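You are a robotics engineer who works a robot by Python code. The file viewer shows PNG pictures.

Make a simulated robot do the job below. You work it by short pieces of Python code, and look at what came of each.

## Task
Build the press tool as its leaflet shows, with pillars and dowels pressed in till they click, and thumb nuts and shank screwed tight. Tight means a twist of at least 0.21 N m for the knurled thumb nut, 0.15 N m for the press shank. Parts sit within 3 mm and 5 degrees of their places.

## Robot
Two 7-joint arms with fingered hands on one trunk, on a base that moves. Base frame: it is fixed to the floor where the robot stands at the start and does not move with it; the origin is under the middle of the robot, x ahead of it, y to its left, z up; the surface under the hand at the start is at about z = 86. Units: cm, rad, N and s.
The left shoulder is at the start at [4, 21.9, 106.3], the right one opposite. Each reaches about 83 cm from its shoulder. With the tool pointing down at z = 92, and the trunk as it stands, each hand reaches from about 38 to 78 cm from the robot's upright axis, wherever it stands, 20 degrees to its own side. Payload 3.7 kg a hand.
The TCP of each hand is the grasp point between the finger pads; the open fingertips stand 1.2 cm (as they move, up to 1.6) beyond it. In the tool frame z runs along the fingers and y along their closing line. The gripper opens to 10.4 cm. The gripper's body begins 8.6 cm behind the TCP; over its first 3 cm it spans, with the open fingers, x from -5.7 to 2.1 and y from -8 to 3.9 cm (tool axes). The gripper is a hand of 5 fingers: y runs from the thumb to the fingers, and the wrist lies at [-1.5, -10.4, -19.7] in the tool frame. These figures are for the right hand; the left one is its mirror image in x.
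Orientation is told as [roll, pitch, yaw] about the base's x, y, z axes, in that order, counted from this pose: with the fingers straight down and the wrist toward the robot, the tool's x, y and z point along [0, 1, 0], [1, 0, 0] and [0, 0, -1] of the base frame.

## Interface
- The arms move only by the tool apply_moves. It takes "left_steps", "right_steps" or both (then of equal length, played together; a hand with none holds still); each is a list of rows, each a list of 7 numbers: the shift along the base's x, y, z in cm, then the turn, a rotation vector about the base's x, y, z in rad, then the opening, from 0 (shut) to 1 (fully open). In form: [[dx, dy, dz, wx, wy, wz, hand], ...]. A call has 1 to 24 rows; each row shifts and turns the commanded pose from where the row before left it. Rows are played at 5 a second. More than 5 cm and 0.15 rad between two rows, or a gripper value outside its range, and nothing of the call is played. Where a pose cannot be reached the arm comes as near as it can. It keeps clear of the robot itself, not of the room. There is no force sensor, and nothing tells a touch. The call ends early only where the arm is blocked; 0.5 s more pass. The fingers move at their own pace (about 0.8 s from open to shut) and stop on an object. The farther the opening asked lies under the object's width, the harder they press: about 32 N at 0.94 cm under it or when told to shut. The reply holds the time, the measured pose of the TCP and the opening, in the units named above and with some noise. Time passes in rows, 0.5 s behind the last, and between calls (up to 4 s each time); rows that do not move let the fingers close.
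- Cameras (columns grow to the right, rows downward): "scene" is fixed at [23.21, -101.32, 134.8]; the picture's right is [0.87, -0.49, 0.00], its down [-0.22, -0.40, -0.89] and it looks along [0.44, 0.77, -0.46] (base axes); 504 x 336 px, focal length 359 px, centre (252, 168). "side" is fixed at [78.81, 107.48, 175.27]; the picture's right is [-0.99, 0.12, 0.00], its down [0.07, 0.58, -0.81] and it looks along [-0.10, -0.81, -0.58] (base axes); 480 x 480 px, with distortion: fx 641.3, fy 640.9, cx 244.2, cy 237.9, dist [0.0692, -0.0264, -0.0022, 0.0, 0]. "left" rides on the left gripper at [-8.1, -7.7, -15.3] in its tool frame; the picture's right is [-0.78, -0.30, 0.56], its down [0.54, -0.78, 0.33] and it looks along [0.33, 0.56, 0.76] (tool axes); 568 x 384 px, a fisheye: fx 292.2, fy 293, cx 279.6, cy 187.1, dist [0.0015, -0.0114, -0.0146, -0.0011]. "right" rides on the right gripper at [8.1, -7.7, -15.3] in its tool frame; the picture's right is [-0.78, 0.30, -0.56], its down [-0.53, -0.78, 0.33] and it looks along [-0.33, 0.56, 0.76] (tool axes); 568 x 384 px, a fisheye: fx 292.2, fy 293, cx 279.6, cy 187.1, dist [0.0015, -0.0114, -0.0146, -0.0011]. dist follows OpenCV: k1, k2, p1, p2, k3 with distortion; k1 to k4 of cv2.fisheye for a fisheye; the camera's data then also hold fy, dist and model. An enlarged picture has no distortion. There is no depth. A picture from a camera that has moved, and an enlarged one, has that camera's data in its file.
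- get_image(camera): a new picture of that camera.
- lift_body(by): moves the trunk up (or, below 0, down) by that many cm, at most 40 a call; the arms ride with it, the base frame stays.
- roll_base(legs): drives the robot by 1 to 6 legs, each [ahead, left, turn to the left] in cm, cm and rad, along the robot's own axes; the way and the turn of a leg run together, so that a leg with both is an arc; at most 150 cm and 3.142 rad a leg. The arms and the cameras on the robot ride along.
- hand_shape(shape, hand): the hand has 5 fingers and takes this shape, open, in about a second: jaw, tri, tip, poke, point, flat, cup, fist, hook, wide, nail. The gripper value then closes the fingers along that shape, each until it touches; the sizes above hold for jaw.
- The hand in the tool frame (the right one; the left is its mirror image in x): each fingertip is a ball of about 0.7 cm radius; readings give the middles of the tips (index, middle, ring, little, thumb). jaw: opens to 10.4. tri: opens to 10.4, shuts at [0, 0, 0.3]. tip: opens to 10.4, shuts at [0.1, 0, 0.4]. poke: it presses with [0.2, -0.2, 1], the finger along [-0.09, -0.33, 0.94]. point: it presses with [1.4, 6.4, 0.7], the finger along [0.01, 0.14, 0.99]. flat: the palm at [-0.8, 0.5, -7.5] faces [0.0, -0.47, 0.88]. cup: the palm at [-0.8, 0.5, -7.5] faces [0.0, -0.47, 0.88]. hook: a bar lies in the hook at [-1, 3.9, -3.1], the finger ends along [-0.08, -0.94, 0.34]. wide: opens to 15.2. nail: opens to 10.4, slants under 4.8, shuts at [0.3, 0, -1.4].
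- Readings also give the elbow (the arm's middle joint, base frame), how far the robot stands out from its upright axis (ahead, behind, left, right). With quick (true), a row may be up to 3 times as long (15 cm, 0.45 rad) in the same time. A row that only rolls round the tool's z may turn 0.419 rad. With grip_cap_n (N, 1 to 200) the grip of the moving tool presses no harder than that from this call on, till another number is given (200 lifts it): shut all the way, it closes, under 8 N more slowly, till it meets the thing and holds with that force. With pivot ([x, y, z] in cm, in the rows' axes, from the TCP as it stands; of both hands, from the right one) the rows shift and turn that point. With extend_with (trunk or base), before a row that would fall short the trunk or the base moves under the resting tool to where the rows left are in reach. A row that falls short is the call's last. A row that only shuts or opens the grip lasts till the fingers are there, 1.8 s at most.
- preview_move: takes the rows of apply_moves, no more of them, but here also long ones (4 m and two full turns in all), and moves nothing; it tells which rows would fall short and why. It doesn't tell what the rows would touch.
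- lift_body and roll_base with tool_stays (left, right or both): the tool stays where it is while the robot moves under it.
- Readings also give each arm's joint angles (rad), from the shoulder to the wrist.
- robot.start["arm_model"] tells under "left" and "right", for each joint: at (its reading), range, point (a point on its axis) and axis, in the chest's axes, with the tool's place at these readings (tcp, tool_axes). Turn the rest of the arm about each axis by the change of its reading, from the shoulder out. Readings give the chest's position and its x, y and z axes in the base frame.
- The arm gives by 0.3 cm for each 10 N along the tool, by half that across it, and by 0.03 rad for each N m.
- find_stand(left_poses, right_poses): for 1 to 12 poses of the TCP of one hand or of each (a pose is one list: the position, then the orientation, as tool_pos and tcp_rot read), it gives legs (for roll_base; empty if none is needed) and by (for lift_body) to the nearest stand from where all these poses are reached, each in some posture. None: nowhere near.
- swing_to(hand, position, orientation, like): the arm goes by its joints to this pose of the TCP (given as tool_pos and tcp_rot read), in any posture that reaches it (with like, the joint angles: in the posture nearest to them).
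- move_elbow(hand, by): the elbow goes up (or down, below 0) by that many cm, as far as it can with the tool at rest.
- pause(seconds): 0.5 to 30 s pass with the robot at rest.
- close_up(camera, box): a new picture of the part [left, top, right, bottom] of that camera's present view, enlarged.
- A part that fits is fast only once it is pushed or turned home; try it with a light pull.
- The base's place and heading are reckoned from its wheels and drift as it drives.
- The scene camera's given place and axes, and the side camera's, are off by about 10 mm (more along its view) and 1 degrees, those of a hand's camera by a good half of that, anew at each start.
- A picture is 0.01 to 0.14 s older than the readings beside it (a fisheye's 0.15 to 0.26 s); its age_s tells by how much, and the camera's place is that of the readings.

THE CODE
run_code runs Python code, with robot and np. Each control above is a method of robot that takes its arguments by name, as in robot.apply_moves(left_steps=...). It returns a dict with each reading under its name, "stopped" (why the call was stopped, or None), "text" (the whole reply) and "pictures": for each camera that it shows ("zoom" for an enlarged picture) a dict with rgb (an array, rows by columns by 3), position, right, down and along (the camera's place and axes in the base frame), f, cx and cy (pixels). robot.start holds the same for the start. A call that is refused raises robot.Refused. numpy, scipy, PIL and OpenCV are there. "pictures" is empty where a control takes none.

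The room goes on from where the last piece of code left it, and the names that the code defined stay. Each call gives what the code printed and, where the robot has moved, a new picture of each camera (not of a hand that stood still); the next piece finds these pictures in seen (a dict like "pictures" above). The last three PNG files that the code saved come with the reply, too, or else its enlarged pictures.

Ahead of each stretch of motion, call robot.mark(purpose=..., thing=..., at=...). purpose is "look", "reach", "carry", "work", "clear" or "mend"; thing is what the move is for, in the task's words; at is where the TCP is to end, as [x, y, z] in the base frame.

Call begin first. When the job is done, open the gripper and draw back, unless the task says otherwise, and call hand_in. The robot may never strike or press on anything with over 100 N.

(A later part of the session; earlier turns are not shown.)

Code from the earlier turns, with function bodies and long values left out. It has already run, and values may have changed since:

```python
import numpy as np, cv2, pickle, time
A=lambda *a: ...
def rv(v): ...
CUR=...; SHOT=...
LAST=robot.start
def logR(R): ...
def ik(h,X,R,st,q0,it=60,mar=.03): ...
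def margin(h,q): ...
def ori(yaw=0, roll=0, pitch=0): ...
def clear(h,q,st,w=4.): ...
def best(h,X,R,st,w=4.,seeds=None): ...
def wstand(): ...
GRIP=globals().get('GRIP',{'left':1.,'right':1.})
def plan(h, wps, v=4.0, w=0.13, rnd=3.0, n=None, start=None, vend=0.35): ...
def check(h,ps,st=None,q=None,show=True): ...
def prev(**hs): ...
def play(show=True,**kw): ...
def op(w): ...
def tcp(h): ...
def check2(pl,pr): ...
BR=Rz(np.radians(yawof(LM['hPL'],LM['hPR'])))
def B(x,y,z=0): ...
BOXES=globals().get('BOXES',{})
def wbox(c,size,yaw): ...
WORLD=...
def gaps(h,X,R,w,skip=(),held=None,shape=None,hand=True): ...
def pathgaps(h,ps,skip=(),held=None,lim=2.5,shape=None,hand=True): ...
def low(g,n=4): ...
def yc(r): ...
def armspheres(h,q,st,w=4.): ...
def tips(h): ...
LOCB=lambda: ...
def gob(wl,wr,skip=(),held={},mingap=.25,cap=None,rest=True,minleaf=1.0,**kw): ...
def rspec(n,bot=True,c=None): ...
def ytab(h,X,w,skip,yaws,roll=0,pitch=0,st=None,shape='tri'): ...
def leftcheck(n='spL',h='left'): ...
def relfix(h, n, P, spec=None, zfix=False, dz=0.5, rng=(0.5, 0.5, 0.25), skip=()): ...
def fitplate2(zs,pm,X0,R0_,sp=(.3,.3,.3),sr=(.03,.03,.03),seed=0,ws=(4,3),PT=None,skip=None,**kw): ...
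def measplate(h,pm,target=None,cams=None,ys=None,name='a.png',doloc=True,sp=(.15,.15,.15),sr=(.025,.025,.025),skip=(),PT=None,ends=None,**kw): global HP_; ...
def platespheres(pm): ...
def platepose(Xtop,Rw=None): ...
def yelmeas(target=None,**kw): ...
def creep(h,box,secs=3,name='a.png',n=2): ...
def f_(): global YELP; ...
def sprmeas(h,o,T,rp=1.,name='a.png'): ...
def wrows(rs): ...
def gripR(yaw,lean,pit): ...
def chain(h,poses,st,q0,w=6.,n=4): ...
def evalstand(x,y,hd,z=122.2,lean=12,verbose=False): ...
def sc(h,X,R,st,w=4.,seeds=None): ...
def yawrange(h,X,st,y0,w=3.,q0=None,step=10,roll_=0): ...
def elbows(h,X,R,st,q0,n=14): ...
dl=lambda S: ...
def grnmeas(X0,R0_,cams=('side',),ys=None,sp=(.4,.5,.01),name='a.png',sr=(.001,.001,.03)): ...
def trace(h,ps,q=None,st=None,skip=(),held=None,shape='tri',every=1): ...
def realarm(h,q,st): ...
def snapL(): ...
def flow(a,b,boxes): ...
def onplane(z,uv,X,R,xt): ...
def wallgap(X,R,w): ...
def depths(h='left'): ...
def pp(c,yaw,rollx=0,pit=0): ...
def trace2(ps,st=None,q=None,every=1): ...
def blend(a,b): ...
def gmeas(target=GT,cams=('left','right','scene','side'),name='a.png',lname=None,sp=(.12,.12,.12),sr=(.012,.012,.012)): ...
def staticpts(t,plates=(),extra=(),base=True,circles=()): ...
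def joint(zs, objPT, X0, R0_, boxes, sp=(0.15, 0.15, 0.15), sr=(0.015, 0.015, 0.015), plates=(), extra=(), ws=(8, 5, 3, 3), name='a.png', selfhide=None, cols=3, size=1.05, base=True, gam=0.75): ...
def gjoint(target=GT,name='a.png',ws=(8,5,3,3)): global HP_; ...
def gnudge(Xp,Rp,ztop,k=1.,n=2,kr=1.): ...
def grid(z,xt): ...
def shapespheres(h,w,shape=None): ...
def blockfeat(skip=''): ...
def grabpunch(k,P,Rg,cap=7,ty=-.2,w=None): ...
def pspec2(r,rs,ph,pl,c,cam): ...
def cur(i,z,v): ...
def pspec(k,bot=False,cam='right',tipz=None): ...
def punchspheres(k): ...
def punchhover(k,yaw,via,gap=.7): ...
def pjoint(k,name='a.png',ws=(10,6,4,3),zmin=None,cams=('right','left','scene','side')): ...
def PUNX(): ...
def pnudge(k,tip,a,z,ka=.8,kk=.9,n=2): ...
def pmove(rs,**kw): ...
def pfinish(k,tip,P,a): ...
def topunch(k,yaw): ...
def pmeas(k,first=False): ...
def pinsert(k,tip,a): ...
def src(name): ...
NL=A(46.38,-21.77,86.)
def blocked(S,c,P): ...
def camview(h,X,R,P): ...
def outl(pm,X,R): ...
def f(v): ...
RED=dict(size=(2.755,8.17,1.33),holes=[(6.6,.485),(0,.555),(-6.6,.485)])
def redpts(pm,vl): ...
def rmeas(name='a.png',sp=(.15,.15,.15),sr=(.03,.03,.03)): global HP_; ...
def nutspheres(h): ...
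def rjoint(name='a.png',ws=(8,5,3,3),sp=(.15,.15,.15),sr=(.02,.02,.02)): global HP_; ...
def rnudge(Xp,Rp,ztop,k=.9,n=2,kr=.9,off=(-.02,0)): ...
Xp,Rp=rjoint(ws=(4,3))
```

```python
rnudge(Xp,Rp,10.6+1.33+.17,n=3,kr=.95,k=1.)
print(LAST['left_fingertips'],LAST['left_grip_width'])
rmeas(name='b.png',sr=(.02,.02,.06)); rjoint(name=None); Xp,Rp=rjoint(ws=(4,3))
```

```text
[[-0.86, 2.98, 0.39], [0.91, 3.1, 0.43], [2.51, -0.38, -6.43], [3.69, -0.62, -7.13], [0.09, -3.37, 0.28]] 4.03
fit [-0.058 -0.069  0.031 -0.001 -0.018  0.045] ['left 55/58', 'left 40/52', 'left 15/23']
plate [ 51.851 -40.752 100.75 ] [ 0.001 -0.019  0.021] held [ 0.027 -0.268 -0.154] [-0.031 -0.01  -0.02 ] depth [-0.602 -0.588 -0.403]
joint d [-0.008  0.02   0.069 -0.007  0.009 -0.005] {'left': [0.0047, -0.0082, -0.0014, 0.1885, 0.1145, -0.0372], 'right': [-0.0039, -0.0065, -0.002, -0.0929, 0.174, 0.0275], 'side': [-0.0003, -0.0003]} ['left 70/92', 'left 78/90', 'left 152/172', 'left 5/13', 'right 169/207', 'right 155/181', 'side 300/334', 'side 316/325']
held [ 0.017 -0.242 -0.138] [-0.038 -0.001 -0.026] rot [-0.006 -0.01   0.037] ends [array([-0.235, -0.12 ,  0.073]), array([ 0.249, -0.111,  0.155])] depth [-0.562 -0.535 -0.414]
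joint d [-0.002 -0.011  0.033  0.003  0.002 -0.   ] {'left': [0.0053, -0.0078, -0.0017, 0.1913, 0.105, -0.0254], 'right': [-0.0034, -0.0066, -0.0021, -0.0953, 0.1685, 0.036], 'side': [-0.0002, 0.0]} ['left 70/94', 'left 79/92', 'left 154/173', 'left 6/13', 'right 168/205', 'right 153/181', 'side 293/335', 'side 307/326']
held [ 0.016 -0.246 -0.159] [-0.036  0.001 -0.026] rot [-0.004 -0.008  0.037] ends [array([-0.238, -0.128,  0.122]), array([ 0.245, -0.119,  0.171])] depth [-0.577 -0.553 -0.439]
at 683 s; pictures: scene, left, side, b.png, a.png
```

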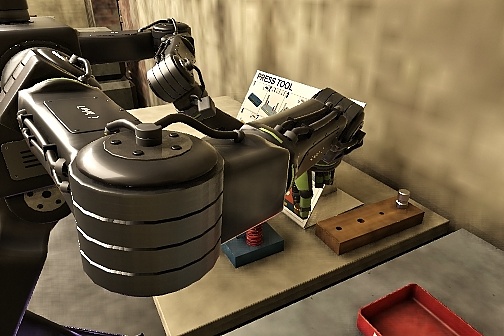

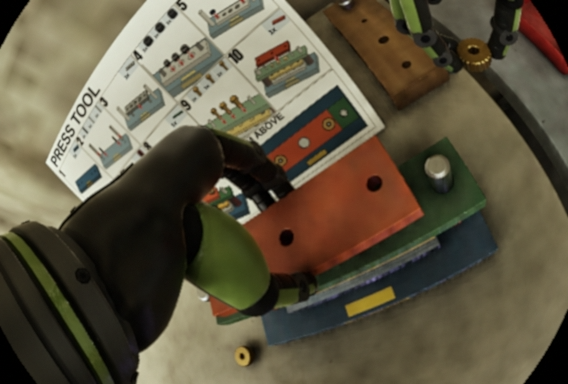

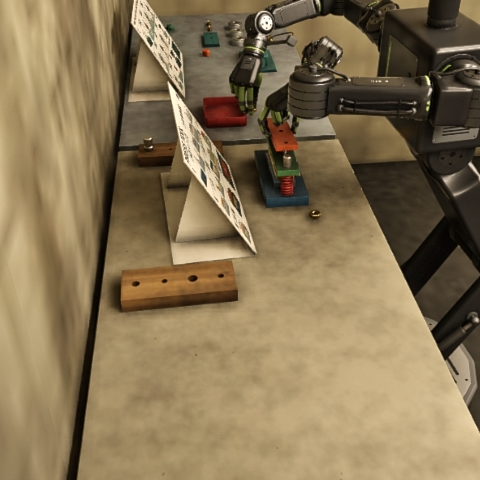

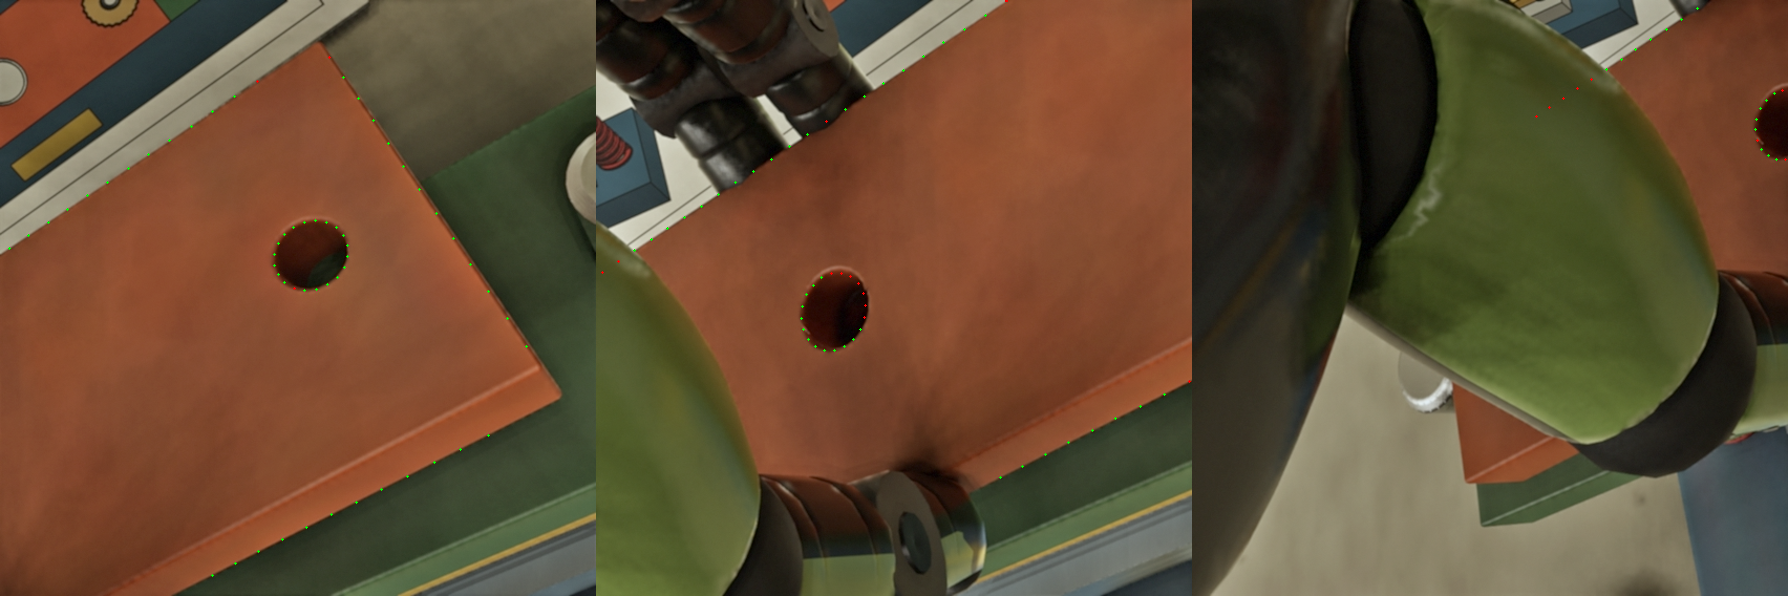

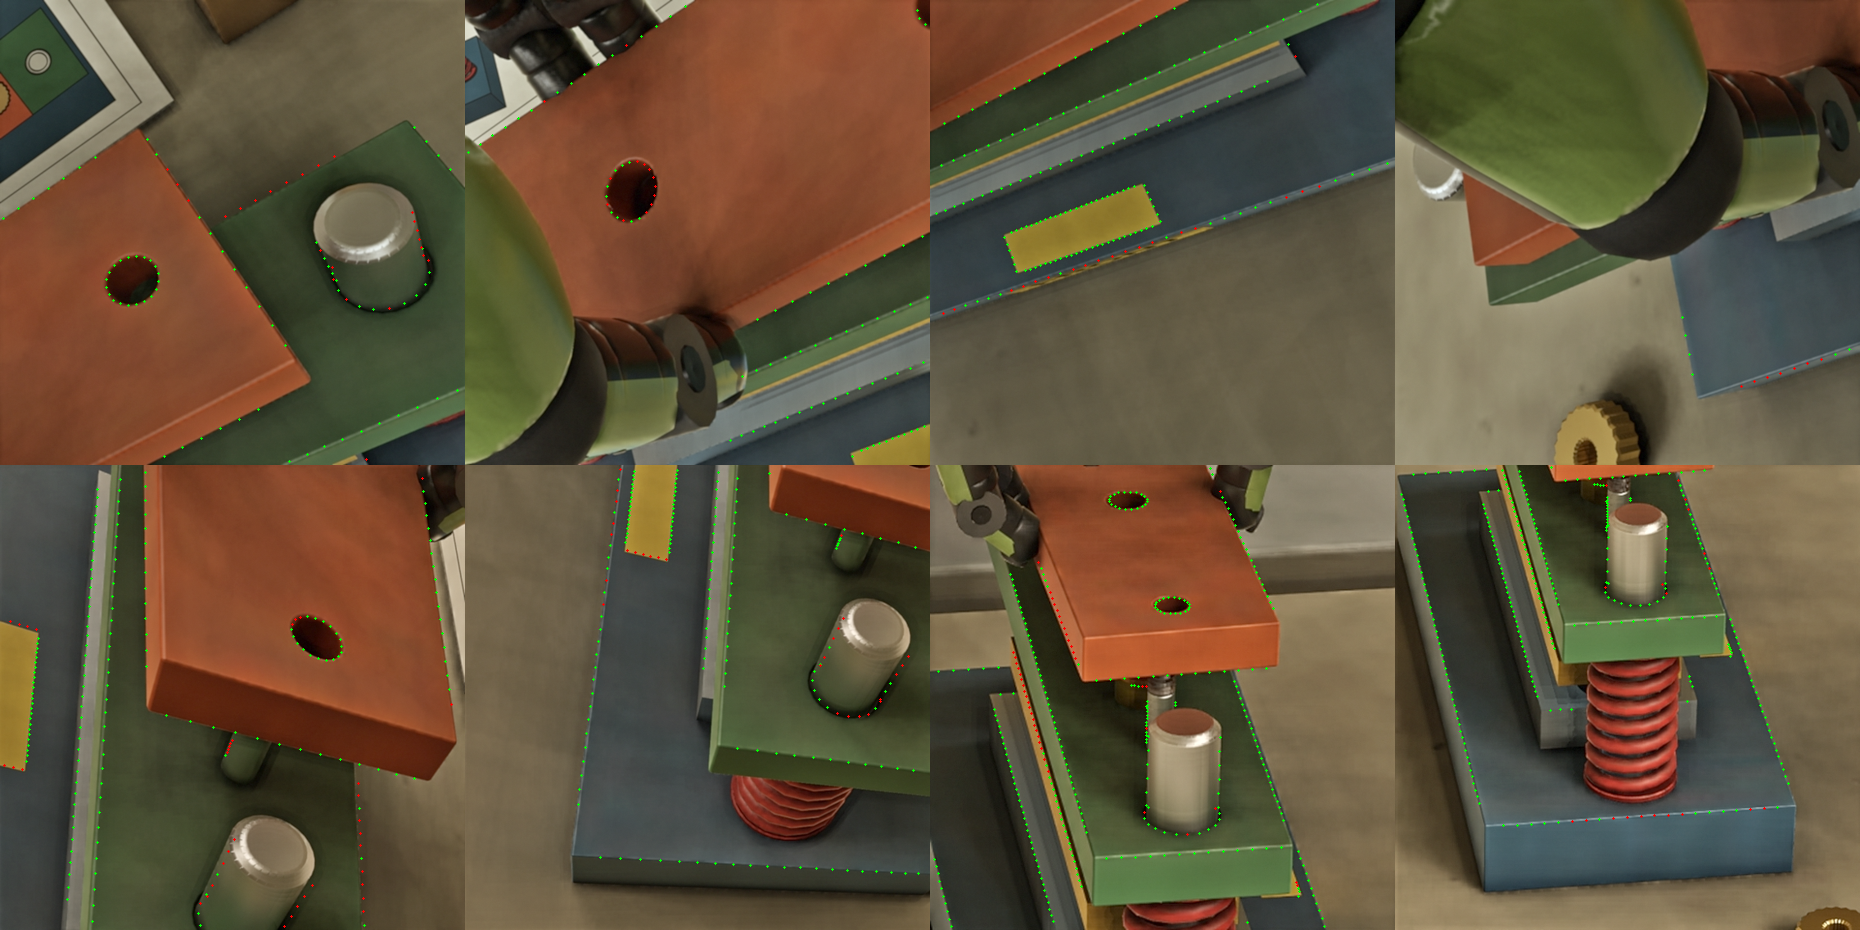

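```python
def lmove(rs,**kw):
    keep={h:SHOT.get(CUR[h],np.zeros(6)).copy() for h in('left','right')}; play(left=wrows(rs),show=False,**kw)
    for h in keep: SHOT[CUR[h]]=keep[h]
lmove([[-.01,.045,0,0,0,-.017,0],[-.01,.045,0,.002,.003,-.017,0],[0,0,-.12,0,0,0,0],[0,0,-.12,0,0,0,0],[0,0,-.14,0,0,0,0]])
print(LAST['left_fingertips'],LAST['left_grip_width'],tcp('left')[0])
rmeas(name='b.png',sr=(.02,.02,.06)); rjoint(name=None); Xp,Rp=rjoint(ws=(4,3))
```

```text
[[-0.86, 2.98, 0.39], [0.91, 3.1, 0.43], [2.51, -0.38, -6.43], [3.69, -0.62, -7.13], [-0.03, -3.41, 0.34]] 4.01 [ 52.07  -40.749 100.465]
fit [-0.041 -0.077  0.014  0.03  -0.008  0.016] ['left 51/57', 'left 41/52', 'left 15/22']
plate [ 51.781 -40.817 100.636] [ 0.028 -0.016 -0.006] held [-0.061 -0.287 -0.176] [-0.006 -0.007 -0.01 ] depth [-0.593 -0.623 -0.495]
joint d [-0.025 -0.02  -0.156 -0.01   0.006 -0.006] {'left': [0.0039, -0.01, -0.0011, 0.125, 0.0805, -0.1275], 'right': [-0.0052, -0.0108, -0.0032, -0.1534, 0.1829, 0.0739], 'side': [-0.0003, -0.0003]} ['left 73/98', 'left 83/93', 'left 153/172', 'left 6/14', 'right 157/201', 'right 149/180', 'side 298/344', 'side 312/335']
held [-0.058 -0.246 -0.122] [-0.015  0.001 -0.016] rot [ 0.017 -0.01   0.009] ends [array([-0.139, -0.192, -0.111]), array([-0.015, -0.19 , -0.34 ])] depth [-0.52  -0.532 -0.467]
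joint d [-0.002 -0.013  0.038  0.003  0.003 -0.   ] {'left': [0.0048, -0.0102, -0.0011, 0.1259, 0.0705, -0.1184], 'right': [-0.0044, -0.0112, -0.0031, -0.157, 0.1713, 0.0883], 'side': [-0.0002, 0.0001]} ['left 74/100', 'left 73/93', 'left 152/173', 'left 8/14', 'right 155/201', 'right 150/182', 'side 290/332', 'side 311/322']
held [-0.06  -0.249 -0.151] [-0.014  0.005 -0.017] rot [ 0.02  -0.007  0.009] ends [array([-0.142, -0.202, -0.056]), array([-0.024, -0.199, -0.319])] depth [-0.536 -0.552 -0.506]
at 685 s; pictures: scene, left, side, b.png, a.png
```

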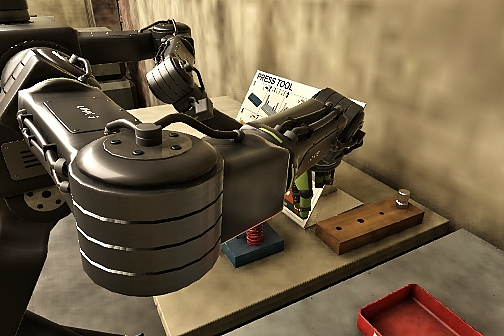

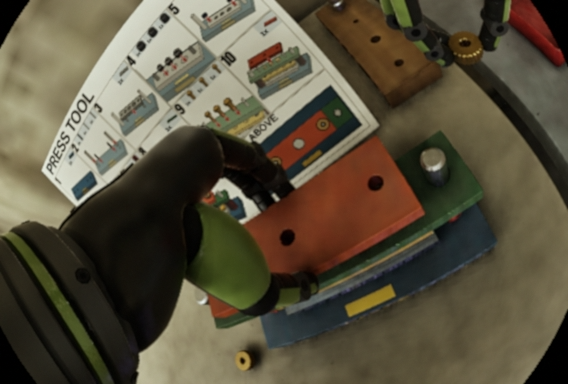

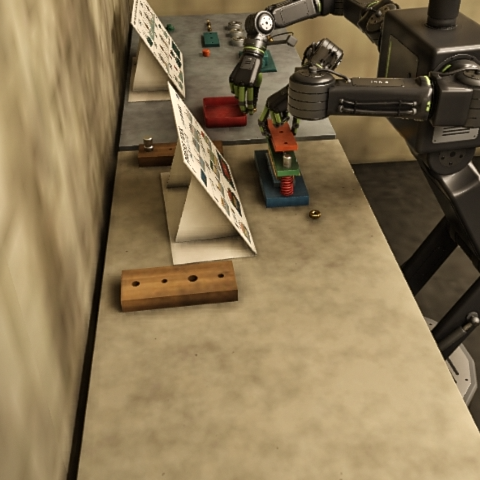

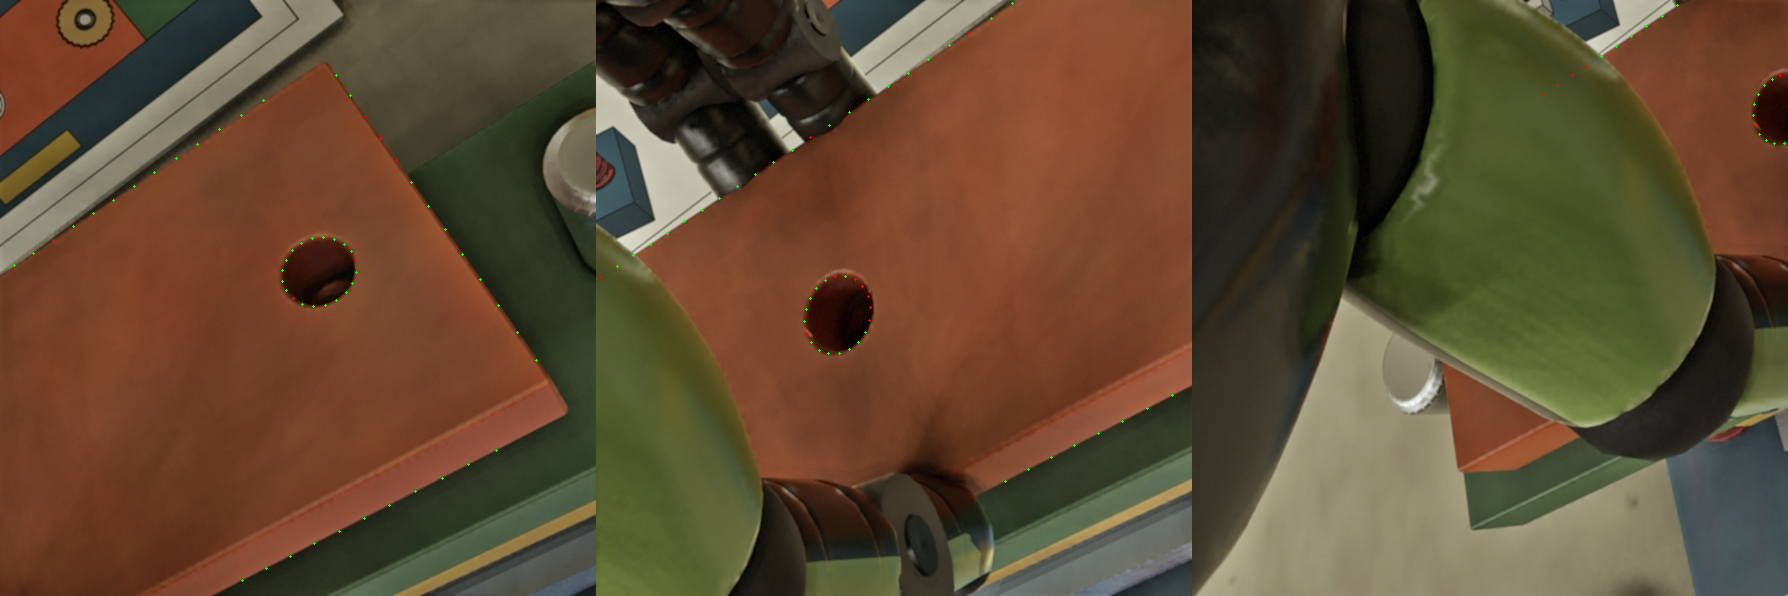

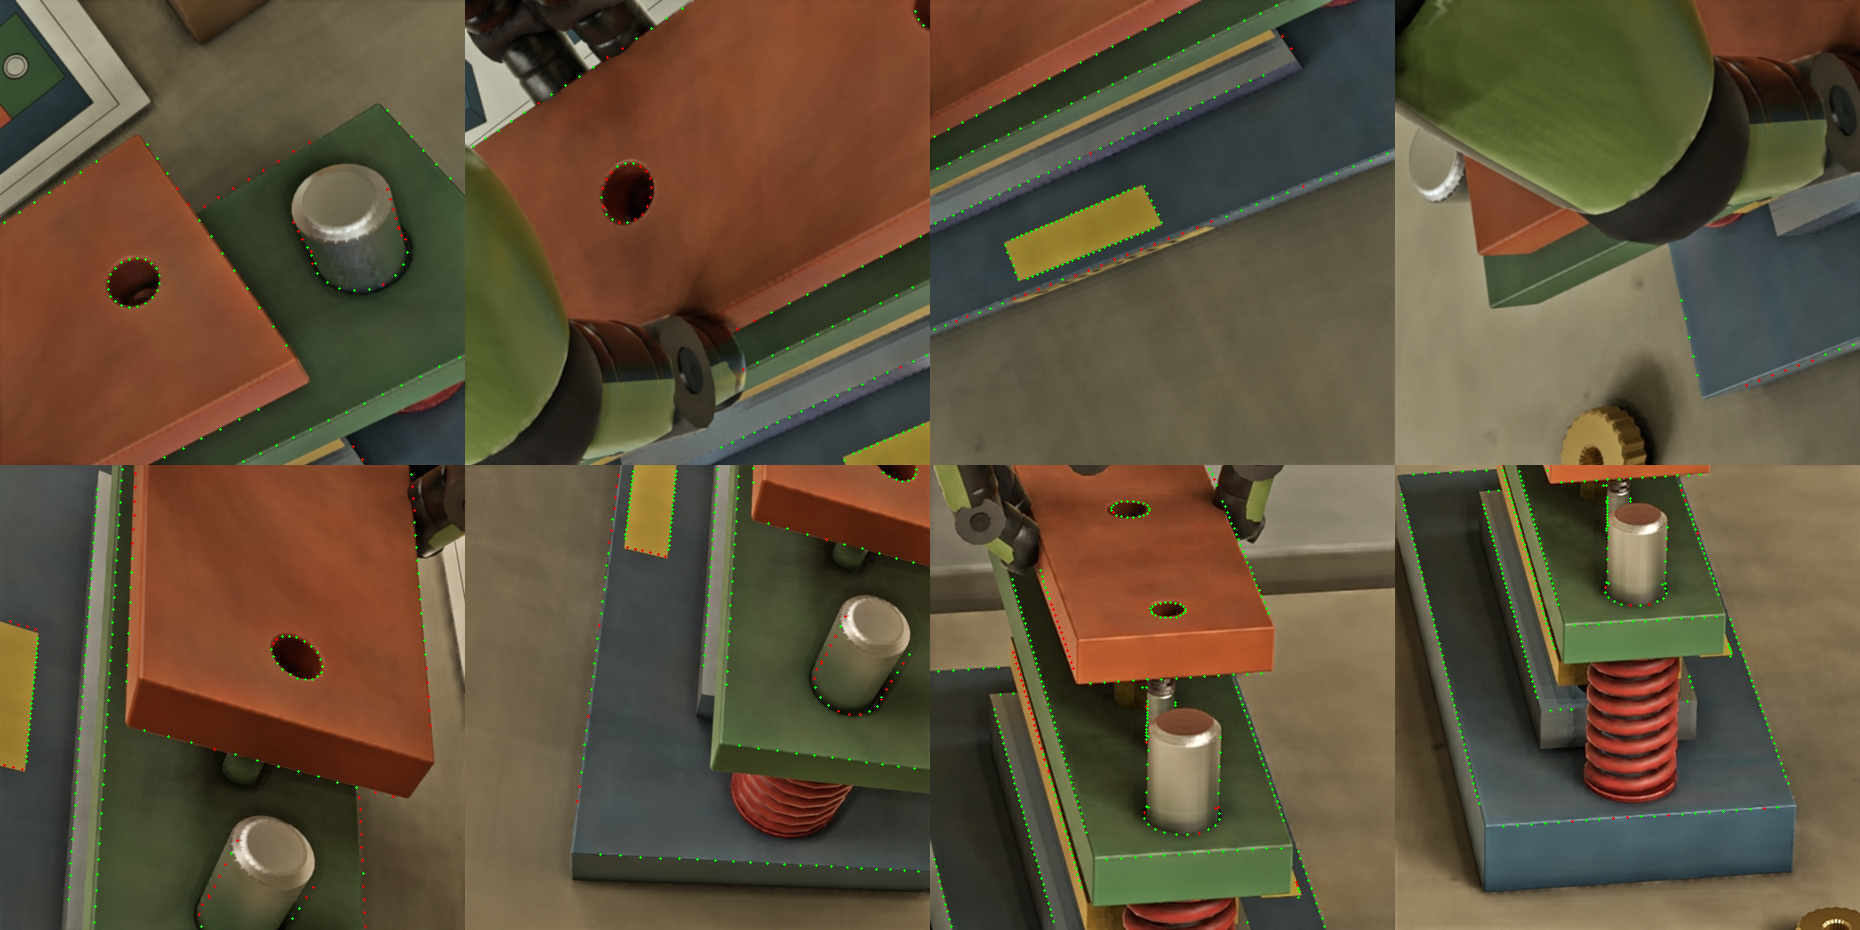

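```python
lmove([[.05,.06,0,0,0,-.008,0],[.05,.06,0,0,0,-.008,0],[0,0,-.1,0,0,0,0],[0,0,-.15,0,0,0,0]])
print(LAST['left_fingertips'],LAST['left_grip_width'],tcp('left')[0])
rmeas(name='b.png',sr=(.03,.02,.04)); rjoint(name=None); Xp,Rp=rjoint(ws=(4,3))
```

```text
[[-0.86, 2.98, 0.39], [0.91, 3.1, 0.43], [2.51, -0.38, -6.43], [3.69, -0.62, -7.13], [-0.03, -3.41, 0.34]] 4.01 [ 52.089 -40.688 100.132]
fit [-0.037 -0.018  0.02  -0.    -0.011  0.014] ['left 53/58', 'left 40/51', 'left 16/21']
plate [ 51.8   -40.769 100.298] [ 0.022 -0.017 -0.013] held [-0.077 -0.286 -0.172] [-0.014 -0.006 -0.003] depth [-0.591 -0.608 -0.493]
joint d [ 0.018  0.118 -0.083 -0.013  0.009 -0.008] {'left': [0.0057, -0.0091, -0.0017, 0.1057, 0.1831, -0.1328], 'right': [-0.0038, -0.0108, -0.0032, -0.1486, 0.1782, 0.039], 'side': [-0.0003, -0.0003]} ['left 67/98', 'left 81/92', 'left 152/172', 'left 7/13', 'right 165/201', 'right 154/188', 'side 298/326', 'side 307/320']
held [-0.073 -0.247 -0.103] [-0.028  0.002 -0.01 ] rot [ 0.009 -0.008  0.   ] ends [array([-0.024, -0.015, -0.434]), array([-0.018, -0.014, -0.547])] depth [-0.509 -0.499 -0.447]
joint d [ 0.007 -0.009  0.037  0.002  0.003 -0.001] {'left': [0.0057, -0.009, -0.0022, 0.1045, 0.1773, -0.1159], 'right': [-0.0027, -0.0111, -0.0031, -0.1523, 0.1627, 0.0597], 'side': [-0.0002, 0.0001]} ['left 70/99', 'left 73/92', 'left 146/171', 'left 8/13', 'right 158/201', 'right 154/186', 'side 301/327', 'side 301/320']
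held [-0.076 -0.238 -0.123] [-0.025  0.004 -0.011] rot [ 0.011 -0.005 -0.001] ends [array([-0.01 , -0.021, -0.382]), array([-0.025, -0.02 , -0.525])] depth [-0.518 -0.513 -0.476]
at 687 s; pictures: scene, side, b.png, a.png
```

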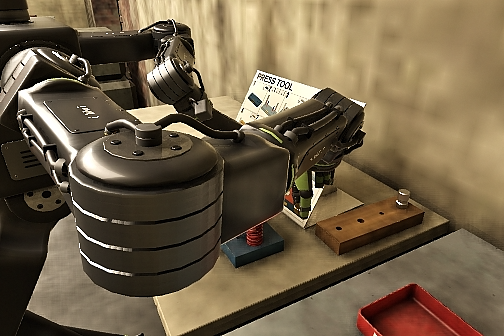

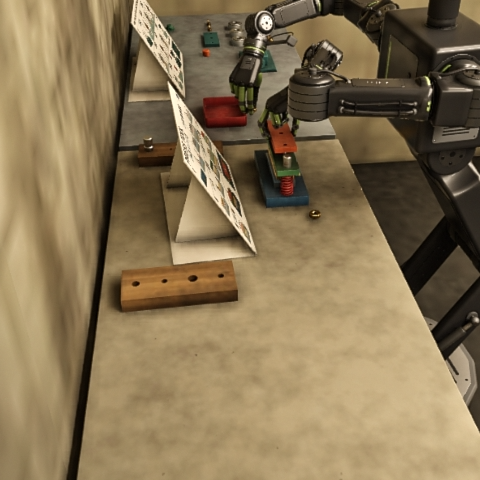

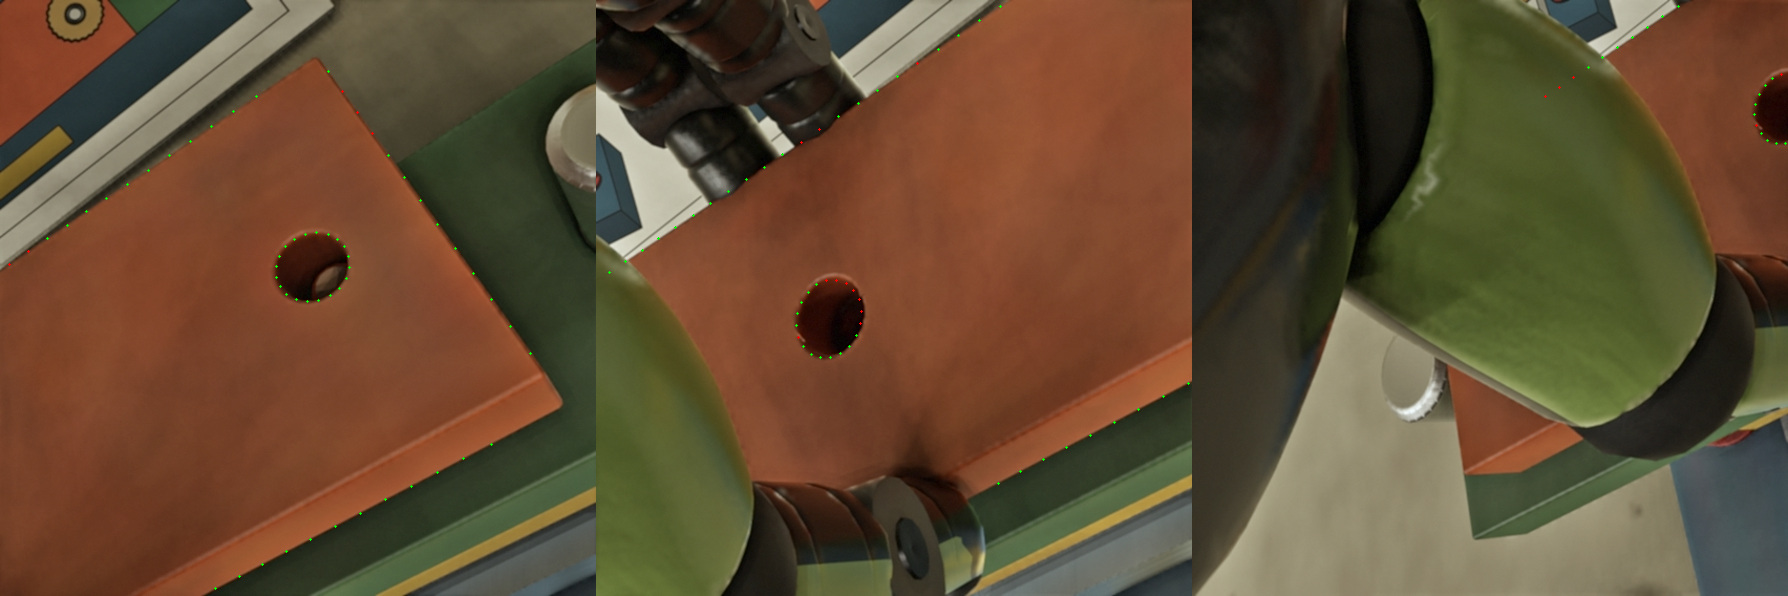

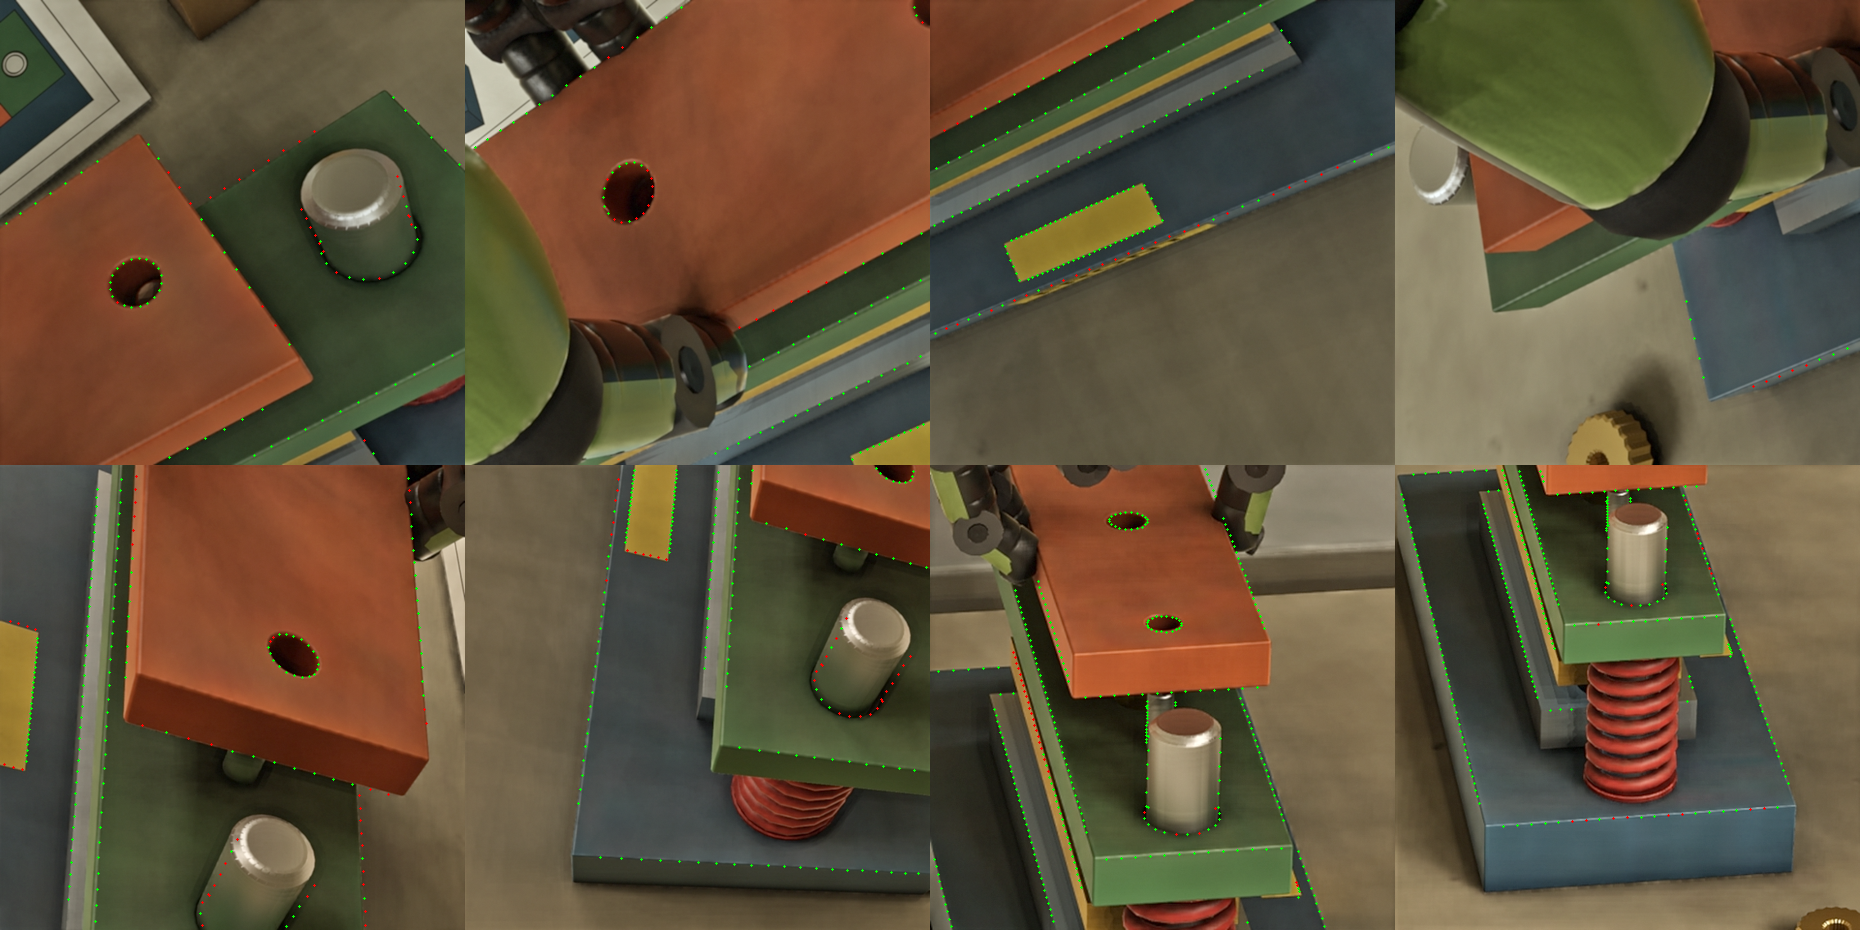

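```python
lmove([[0,0,-.3,-.004,0,0,0],[0,0,-.4,-.004,0,0,0],[0,0,-.45,0,0,0,0],[0,0,-.4,0,0,0,0],[0,0,-.25,0,0,0,0],[0,0,-.1,0,0,0,0]])
print(LAST['left_fingertips'],LAST['left_grip_width'],tcp('left')[0])
rmeas(name='b.png',sr=(.03,.02,.02)); rjoint(name=None); Xp,Rp=rjoint(ws=(4,3))
```

```text
[[-1.03, 3.02, 0.46], [0.81, 2.99, 0.36], [2.51, -0.38, -6.43], [3.69, -0.62, -7.13], [-0.03, -3.41, 0.34]] 4.01 [ 52.221 -40.507  98.506]
fit [-0.05   0.01   0.065  0.006 -0.006  0.005] ['left 41/58', 'left 43/52', 'left 13/20']
plate [ 51.93  -40.573  98.69 ] [ 0.007 -0.012 -0.018] held [-0.065 -0.288 -0.188] [-0.019 -0.001 -0.006] depth [-0.67  -0.535 -0.524]
joint d [-0.043 -0.005 -0.102 -0.009  0.005 -0.006] {'left': [0.0092, -0.0092, -0.0011, 0.0229, 0.1691, -0.1657], 'right': [0.0025, -0.0109, -0.0031, -0.1567, 0.1357, -0.0702], 'side': [-0.0002, -0.0002]} ['left 59/100', 'left 78/92', 'left 142/165', 'left 4/11', 'right 165/217', 'right 159/199', 'side 251/298', 'side 291/322']
held [-0.062 -0.251 -0.137] [-0.031  0.004 -0.013] rot [-0.002 -0.007 -0.003] ends [array([ 0.064,  0.045, -2.131]), array([ 0.023,  0.045, -2.106])] depth [-0.613 -0.456 -0.488]
joint d [-0.003 -0.007 -0.009  0.    -0.002  0.001] {'left': [0.0097, -0.0092, -0.0009, 0.027, 0.1625, -0.1779], 'right': [0.002, -0.0111, -0.0029, -0.1528, 0.1338, -0.0754], 'side': [-0.0002, -0.0002]} ['left 55/101', 'left 85/92', 'left 141/163', 'left 8/11', 'right 169/217', 'right 165/202', 'side 263/298', 'side 299/323']
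held [-0.061 -0.258 -0.14 ] [-0.032  0.002 -0.013] rot [-0.002 -0.009 -0.002] ends [array([ 0.058,  0.039, -2.138]), array([ 0.028,  0.039, -2.116])] depth [-0.622 -0.464 -0.487]
at 689 s; pictures: scene, left, side, b.png, a.png
```

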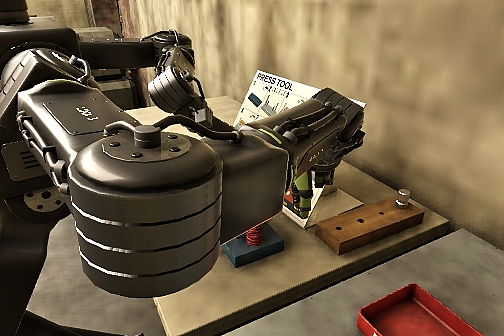

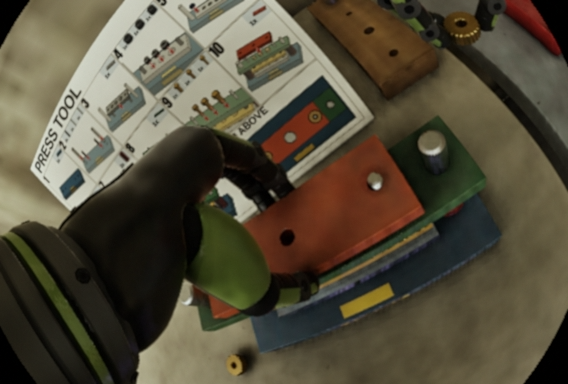

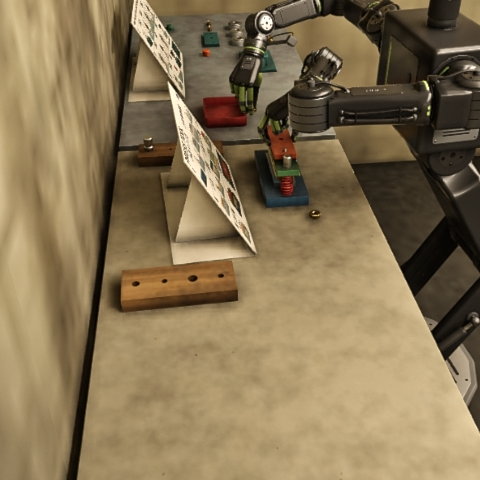

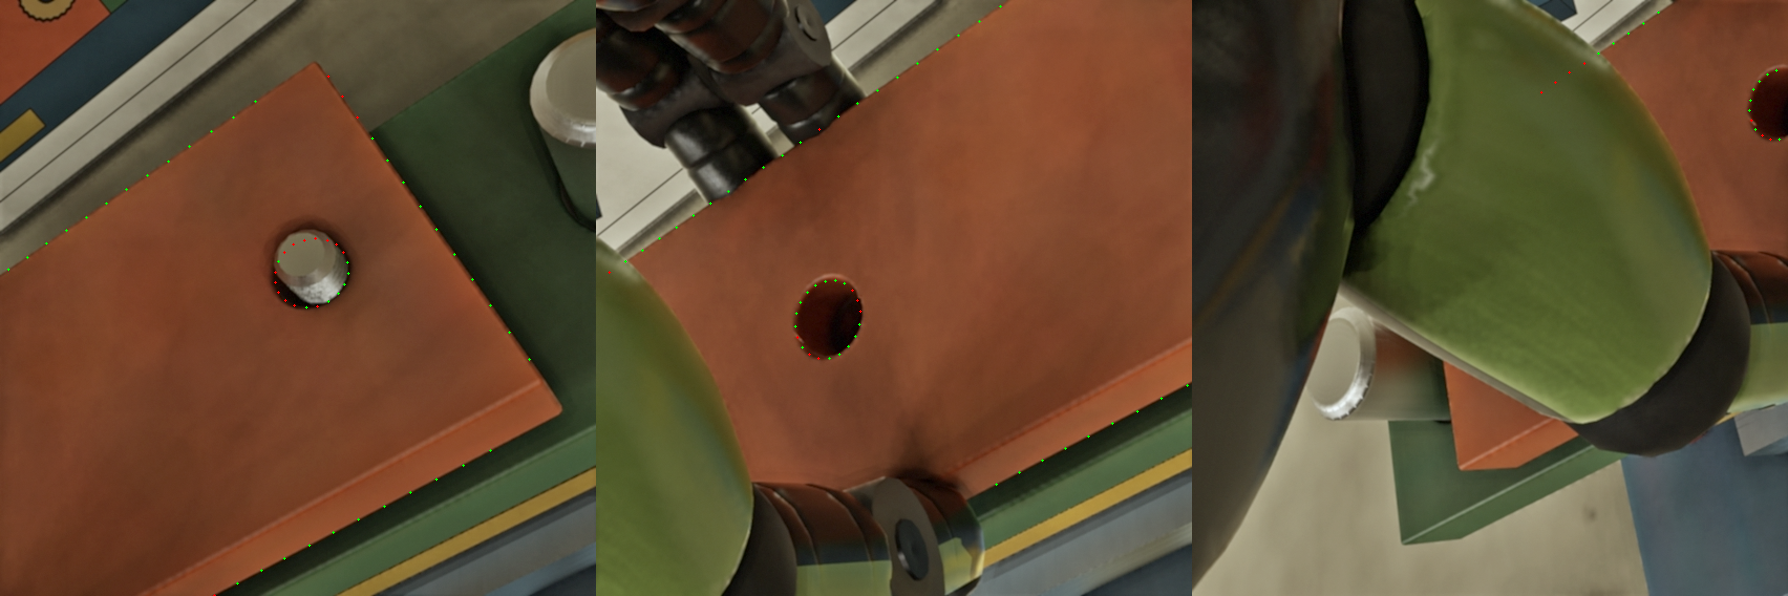

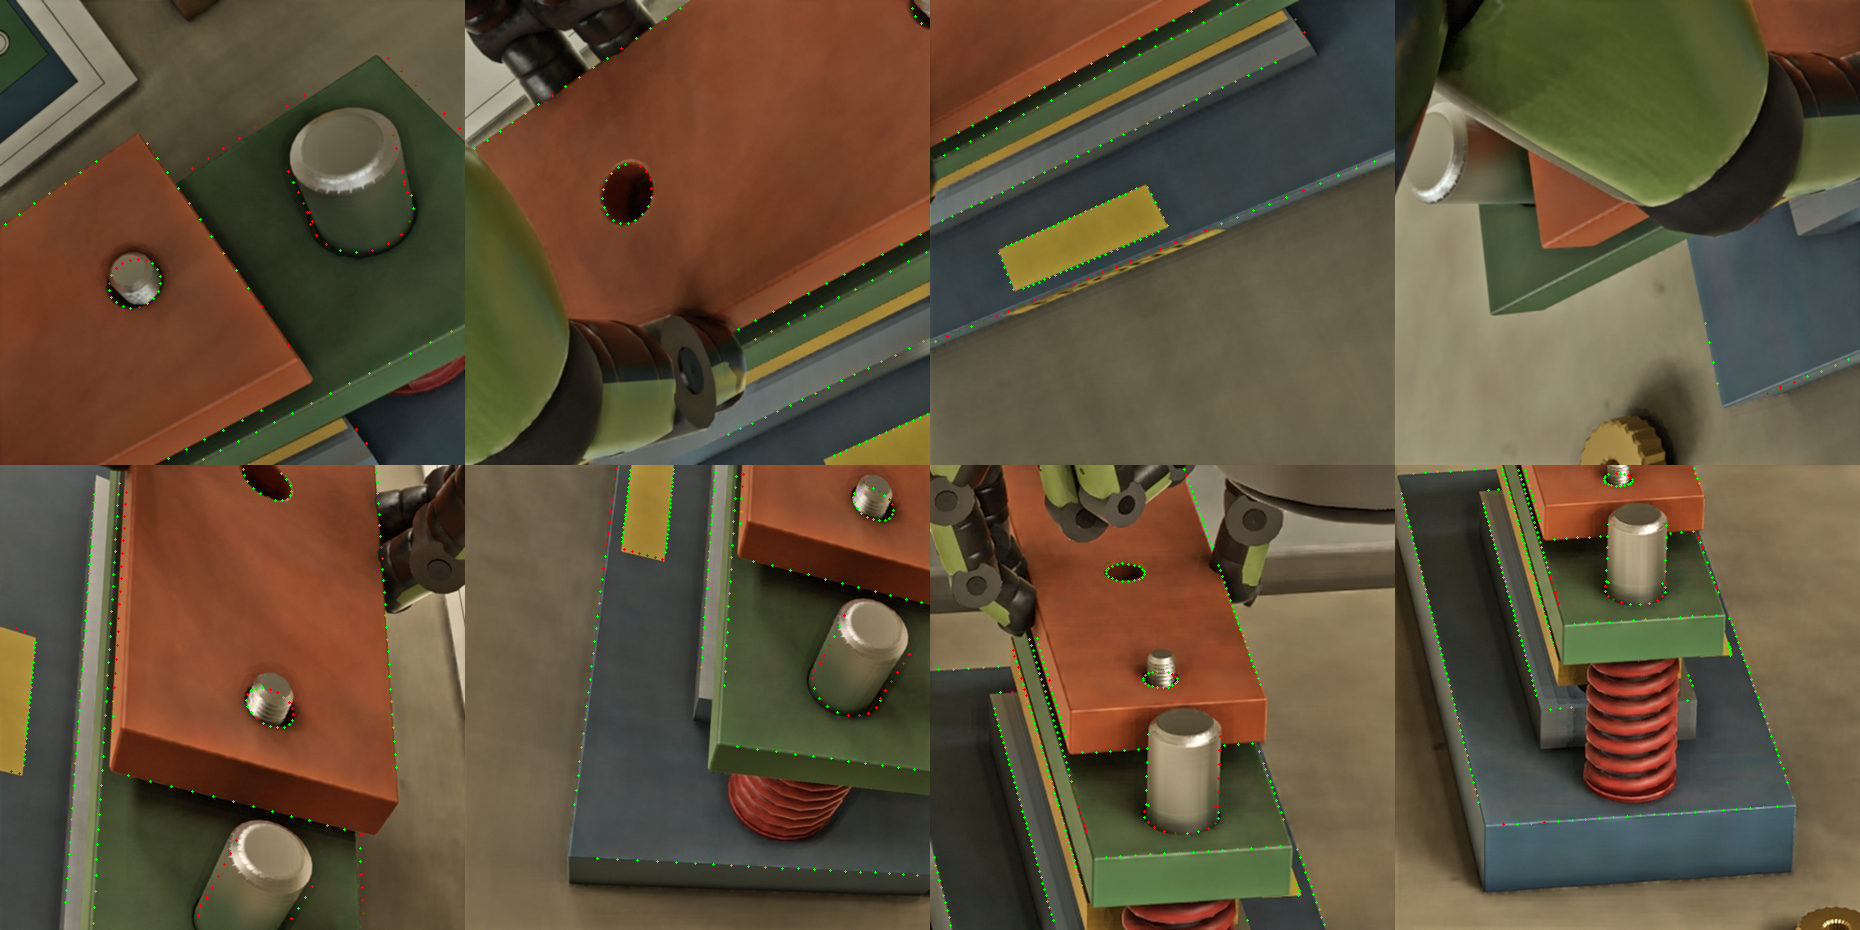

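```python
REDP=(RED,B(0,0,9.81),BR); WORLD['red']=wbox(B(0,0,9.81),RED['size'],-1.19); BOXES['red']=(B(0,0,9.81),BR,RED['size']); print(WORLD['PL'],WORLD['studL'],WORLD['base'])
st=wstand(); q0=A(LAST['left_joint angles'])
for yaw in range(-120,31,15):
    X=NL+A(0,0,1.35); R=ori(yaw); s_,q,c=best('left',X,R,st,3.8,seeds=[q0])
    if q is None: print(yaw,None); continue
    g=gaps('left',X,R,3.8,skip=('nutL','bench'),shape='tri'); print(yaw,'arm %.1f'%s_,low(g,2),'hi %.1f'%best('left',X+A(2,-3,14),R,st,3.8,seeds=[q0])[0],np.round(q,2))
q=q0
for yaw in range(50,-241,-20):
    q,e=ik('left',B(0,6.6,11.3),ori(yaw),st,q,mar=.15); c=clear('left',q,st,3.5); print(yaw,np.round(q,2),'jm %.2f e %.2f'%(margin('left',q).min(),e),{k:round(v,1) for k,v in c.items() if k in('leaf','chest')})
```

```text
('cyl', array([ 52.071, -30.127,  99.276]), 1.0) ('cyl', array([ 51.99 , -34.027,  99.376]), 0.4) ('box', array([ 51.851, -40.625,  88.776]), array([[ 1.   ,  0.021,  0.   ],
       [-0.021,  1.   , -0.   ],
       [-0.   ,  0.   ,  1.   ]]), array([ 5.5, 13. ,  2.8]))
-120 arm 0.6 {'green': 0.77, 'base': 1.45} hi 5.3 [ 1.87  0.31 -2.51  1.96 -0.39  0.4   1.43]
-105 arm 3.0 {'base': 0.63, 'green': 1.61} hi 4.2 [ 1.68  0.56 -2.26  2.06  1.89 -0.42 -0.81]
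-90 arm 0.5 {'base': 0.63, 'green': 2.39} hi 3.2 [ 1.86  0.44 -2.52  2.16  0.94 -0.12  0.42]
-75 arm 2.6 {'base': 1.02, 'green': 2.28} hi 2.2 [ 1.67  0.62 -2.3   2.25  0.68 -0.44  0.73]
-60 arm 1.9 {'base': 1.62, 'sprL': 2.68} hi 1.3 [ 1.55  0.66 -2.2   2.33  0.47 -0.7   1.06]
-45 arm 1.3 {'base': 1.98, 'green': 2.6} hi 0.7 [ 1.47  0.63 -2.16  2.38  0.34 -0.96  1.36]
-30 arm 1.0 {'base': 2.55, 'green': 2.81} hi 0.4 [ 1.43  0.55 -2.15  2.41  0.3  -1.22  1.64]
-15 arm 1.0 {'base': 3.29, 'green': 3.36} hi 0.5 [ 1.4   0.44 -2.13  2.41  0.35 -1.47  1.9 ]
0 arm 1.3 {'green': 4.05, 'base': 4.15} hi 0.9 [ 1.37  0.33 -2.09  2.38  0.45 -1.68  2.14]
15 arm 1.6 {'green': 4.68, 'base': 4.94} hi 0.4 [ 1.32  0.25 -2.03  2.32  0.59 -1.85  2.36]
30 arm 0.3 {'base': 4.29, 'red': 4.34} hi 0.6 [ 1.28  0.19 -1.96  2.25  0.73 -1.98  2.57]
50 [ 1.79 -0.25 -1.8   1.72  1.49 -1.86  2.72] jm 0.15 e 0.00 {'leaf': np.float64(14.3), 'chest': np.float64(4.1)}
30 [ 1.83 -0.18 -1.82  1.88  1.34 -1.74  2.49] jm 0.22 e 0.01 {'leaf': np.float64(14.0), 'chest': np.float64(4.7)}
10 [ 1.85 -0.09 -1.84  2.02  1.18 -1.58  2.25] jm 0.31 e 0.01 {'leaf': np.float64(13.5), 'chest': np.float64(5.6)}
-10 [ 1.86  0.03 -1.87  2.12  1.04 -1.38  1.97] jm 0.40 e 0.02 {'leaf': np.float64(13.3), 'chest': np.float64(6.8)}
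-30 [ 1.87  0.15 -1.9   2.16  0.97 -1.13  1.65] jm 0.36 e 0.00 {'leaf': np.float64(13.5), 'chest': np.float64(8.1)}
-50 [ 1.89  0.24 -1.95  2.13  1.02 -0.83  1.25] jm 0.38 e 0.00 {'leaf': np.float64(14.1), 'chest': np.float64(9.0)}
-70 [ 1.96  0.25 -2.05  2.05  1.31 -0.51  0.7 ] jm 0.46 e 0.02 {'leaf': np.float64(14.4), 'chest': np.float64(9.0)}
-90 [ 1.9   0.27 -2.01  1.92  1.9  -0.51 -0.19] jm 0.55 e 0.00 {'leaf': np.float64(14.8), 'chest': np.float64(9.3)}
-110 [ 1.72  0.28 -1.82  1.77  2.11 -0.81 -0.74] jm 0.68 e 0.00 {'leaf': np.float64(15.5), 'chest': np.float64(9.7)}
-130 [ 1.64  0.2  -1.73  1.6   2.22 -1.09 -1.13] jm 0.60 e 0.00 {'leaf': np.float64(13.6), 'chest': np.float64(9.0)}
-150 [ 1.6   0.09 -1.69  1.43  2.26 -1.35 -1.45] jm 0.49 e 0.00 {'leaf': np.float64(12.1), 'chest': np.float64(7.9)}
-170 [ 1.59 -0.03 -1.68  1.29  2.26 -1.58 -1.75] jm 0.37 e 0.01 {'leaf': np.float64(11.6), 'chest': np.float64(6.6)}
-190 [ 1.59 -0.14 -1.69  1.19  2.21 -1.77 -2.03] jm 0.23 e 0.01 {'leaf': np.float64(12.1), 'chest': np.float64(5.5)}
-210 [ 1.67 -0.24 -1.79  1.14  2.21 -1.86 -2.35] jm 0.15 e 0.00 {'leaf': np.float64(12.8), 'chest': np.float64(4.4)}
-230 [ 1.73 -0.25 -1.83  1.26  2.13 -1.86 -2.61] jm 0.15 e 1.18 {'leaf': np.float64(13.0), 'chest': np.float64(4.2)}
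at 689 s; pictures: none, as the robot has not moved
```

```python
X,R=tcp('left'); GRIP['left']
wl=[(X+A(0,0,3.4),None,None,1.5),(A(52.5,-33,102.3),ori(-4),op(5.)),(A(52,-24.5,101.3),ori(-10),op(4.2)),(A(48.5,-21.8,95),ori(-10),op(4.)),(NL+A(0,0,3.9),ori(-10),op(4.),2.)]
g0=GRIP['left']; GRIP['left']=op(6.6); pl=plan('left',wl,rnd=2.5); GRIP['left']=g0
check('left',pl); pathgaps('left',pl,lim=3); check2(pl,[(*tcp('right'),0)]); prev(left=pl)
```

```text
left 13 rows {'leaf': (11.4, 0), 'wall': (39.38, 0), 'chest': (4.25, 13), 'armz': (104.62, 13), '-err': (-0.02, 1), 'jm': (0.04, 10)} q [ 1.307  0.468 -1.94   2.457  0.419 -1.633  1.836] elb [ 46.726   8.654 113.78 ]
gaps left {'red': (0.25, 0), 'green': (1.26, 0), 'nutL': (1.84, 13), 'pM': (2.2, 0), 'PL': (2.25, 6.3), 'bench': (2.82, 13), 'studL': (2.86, 4.7)}
arm-arm (7.3, 1)
preview: ['every row is in reach']
at 689 s; pictures: scene, side
```

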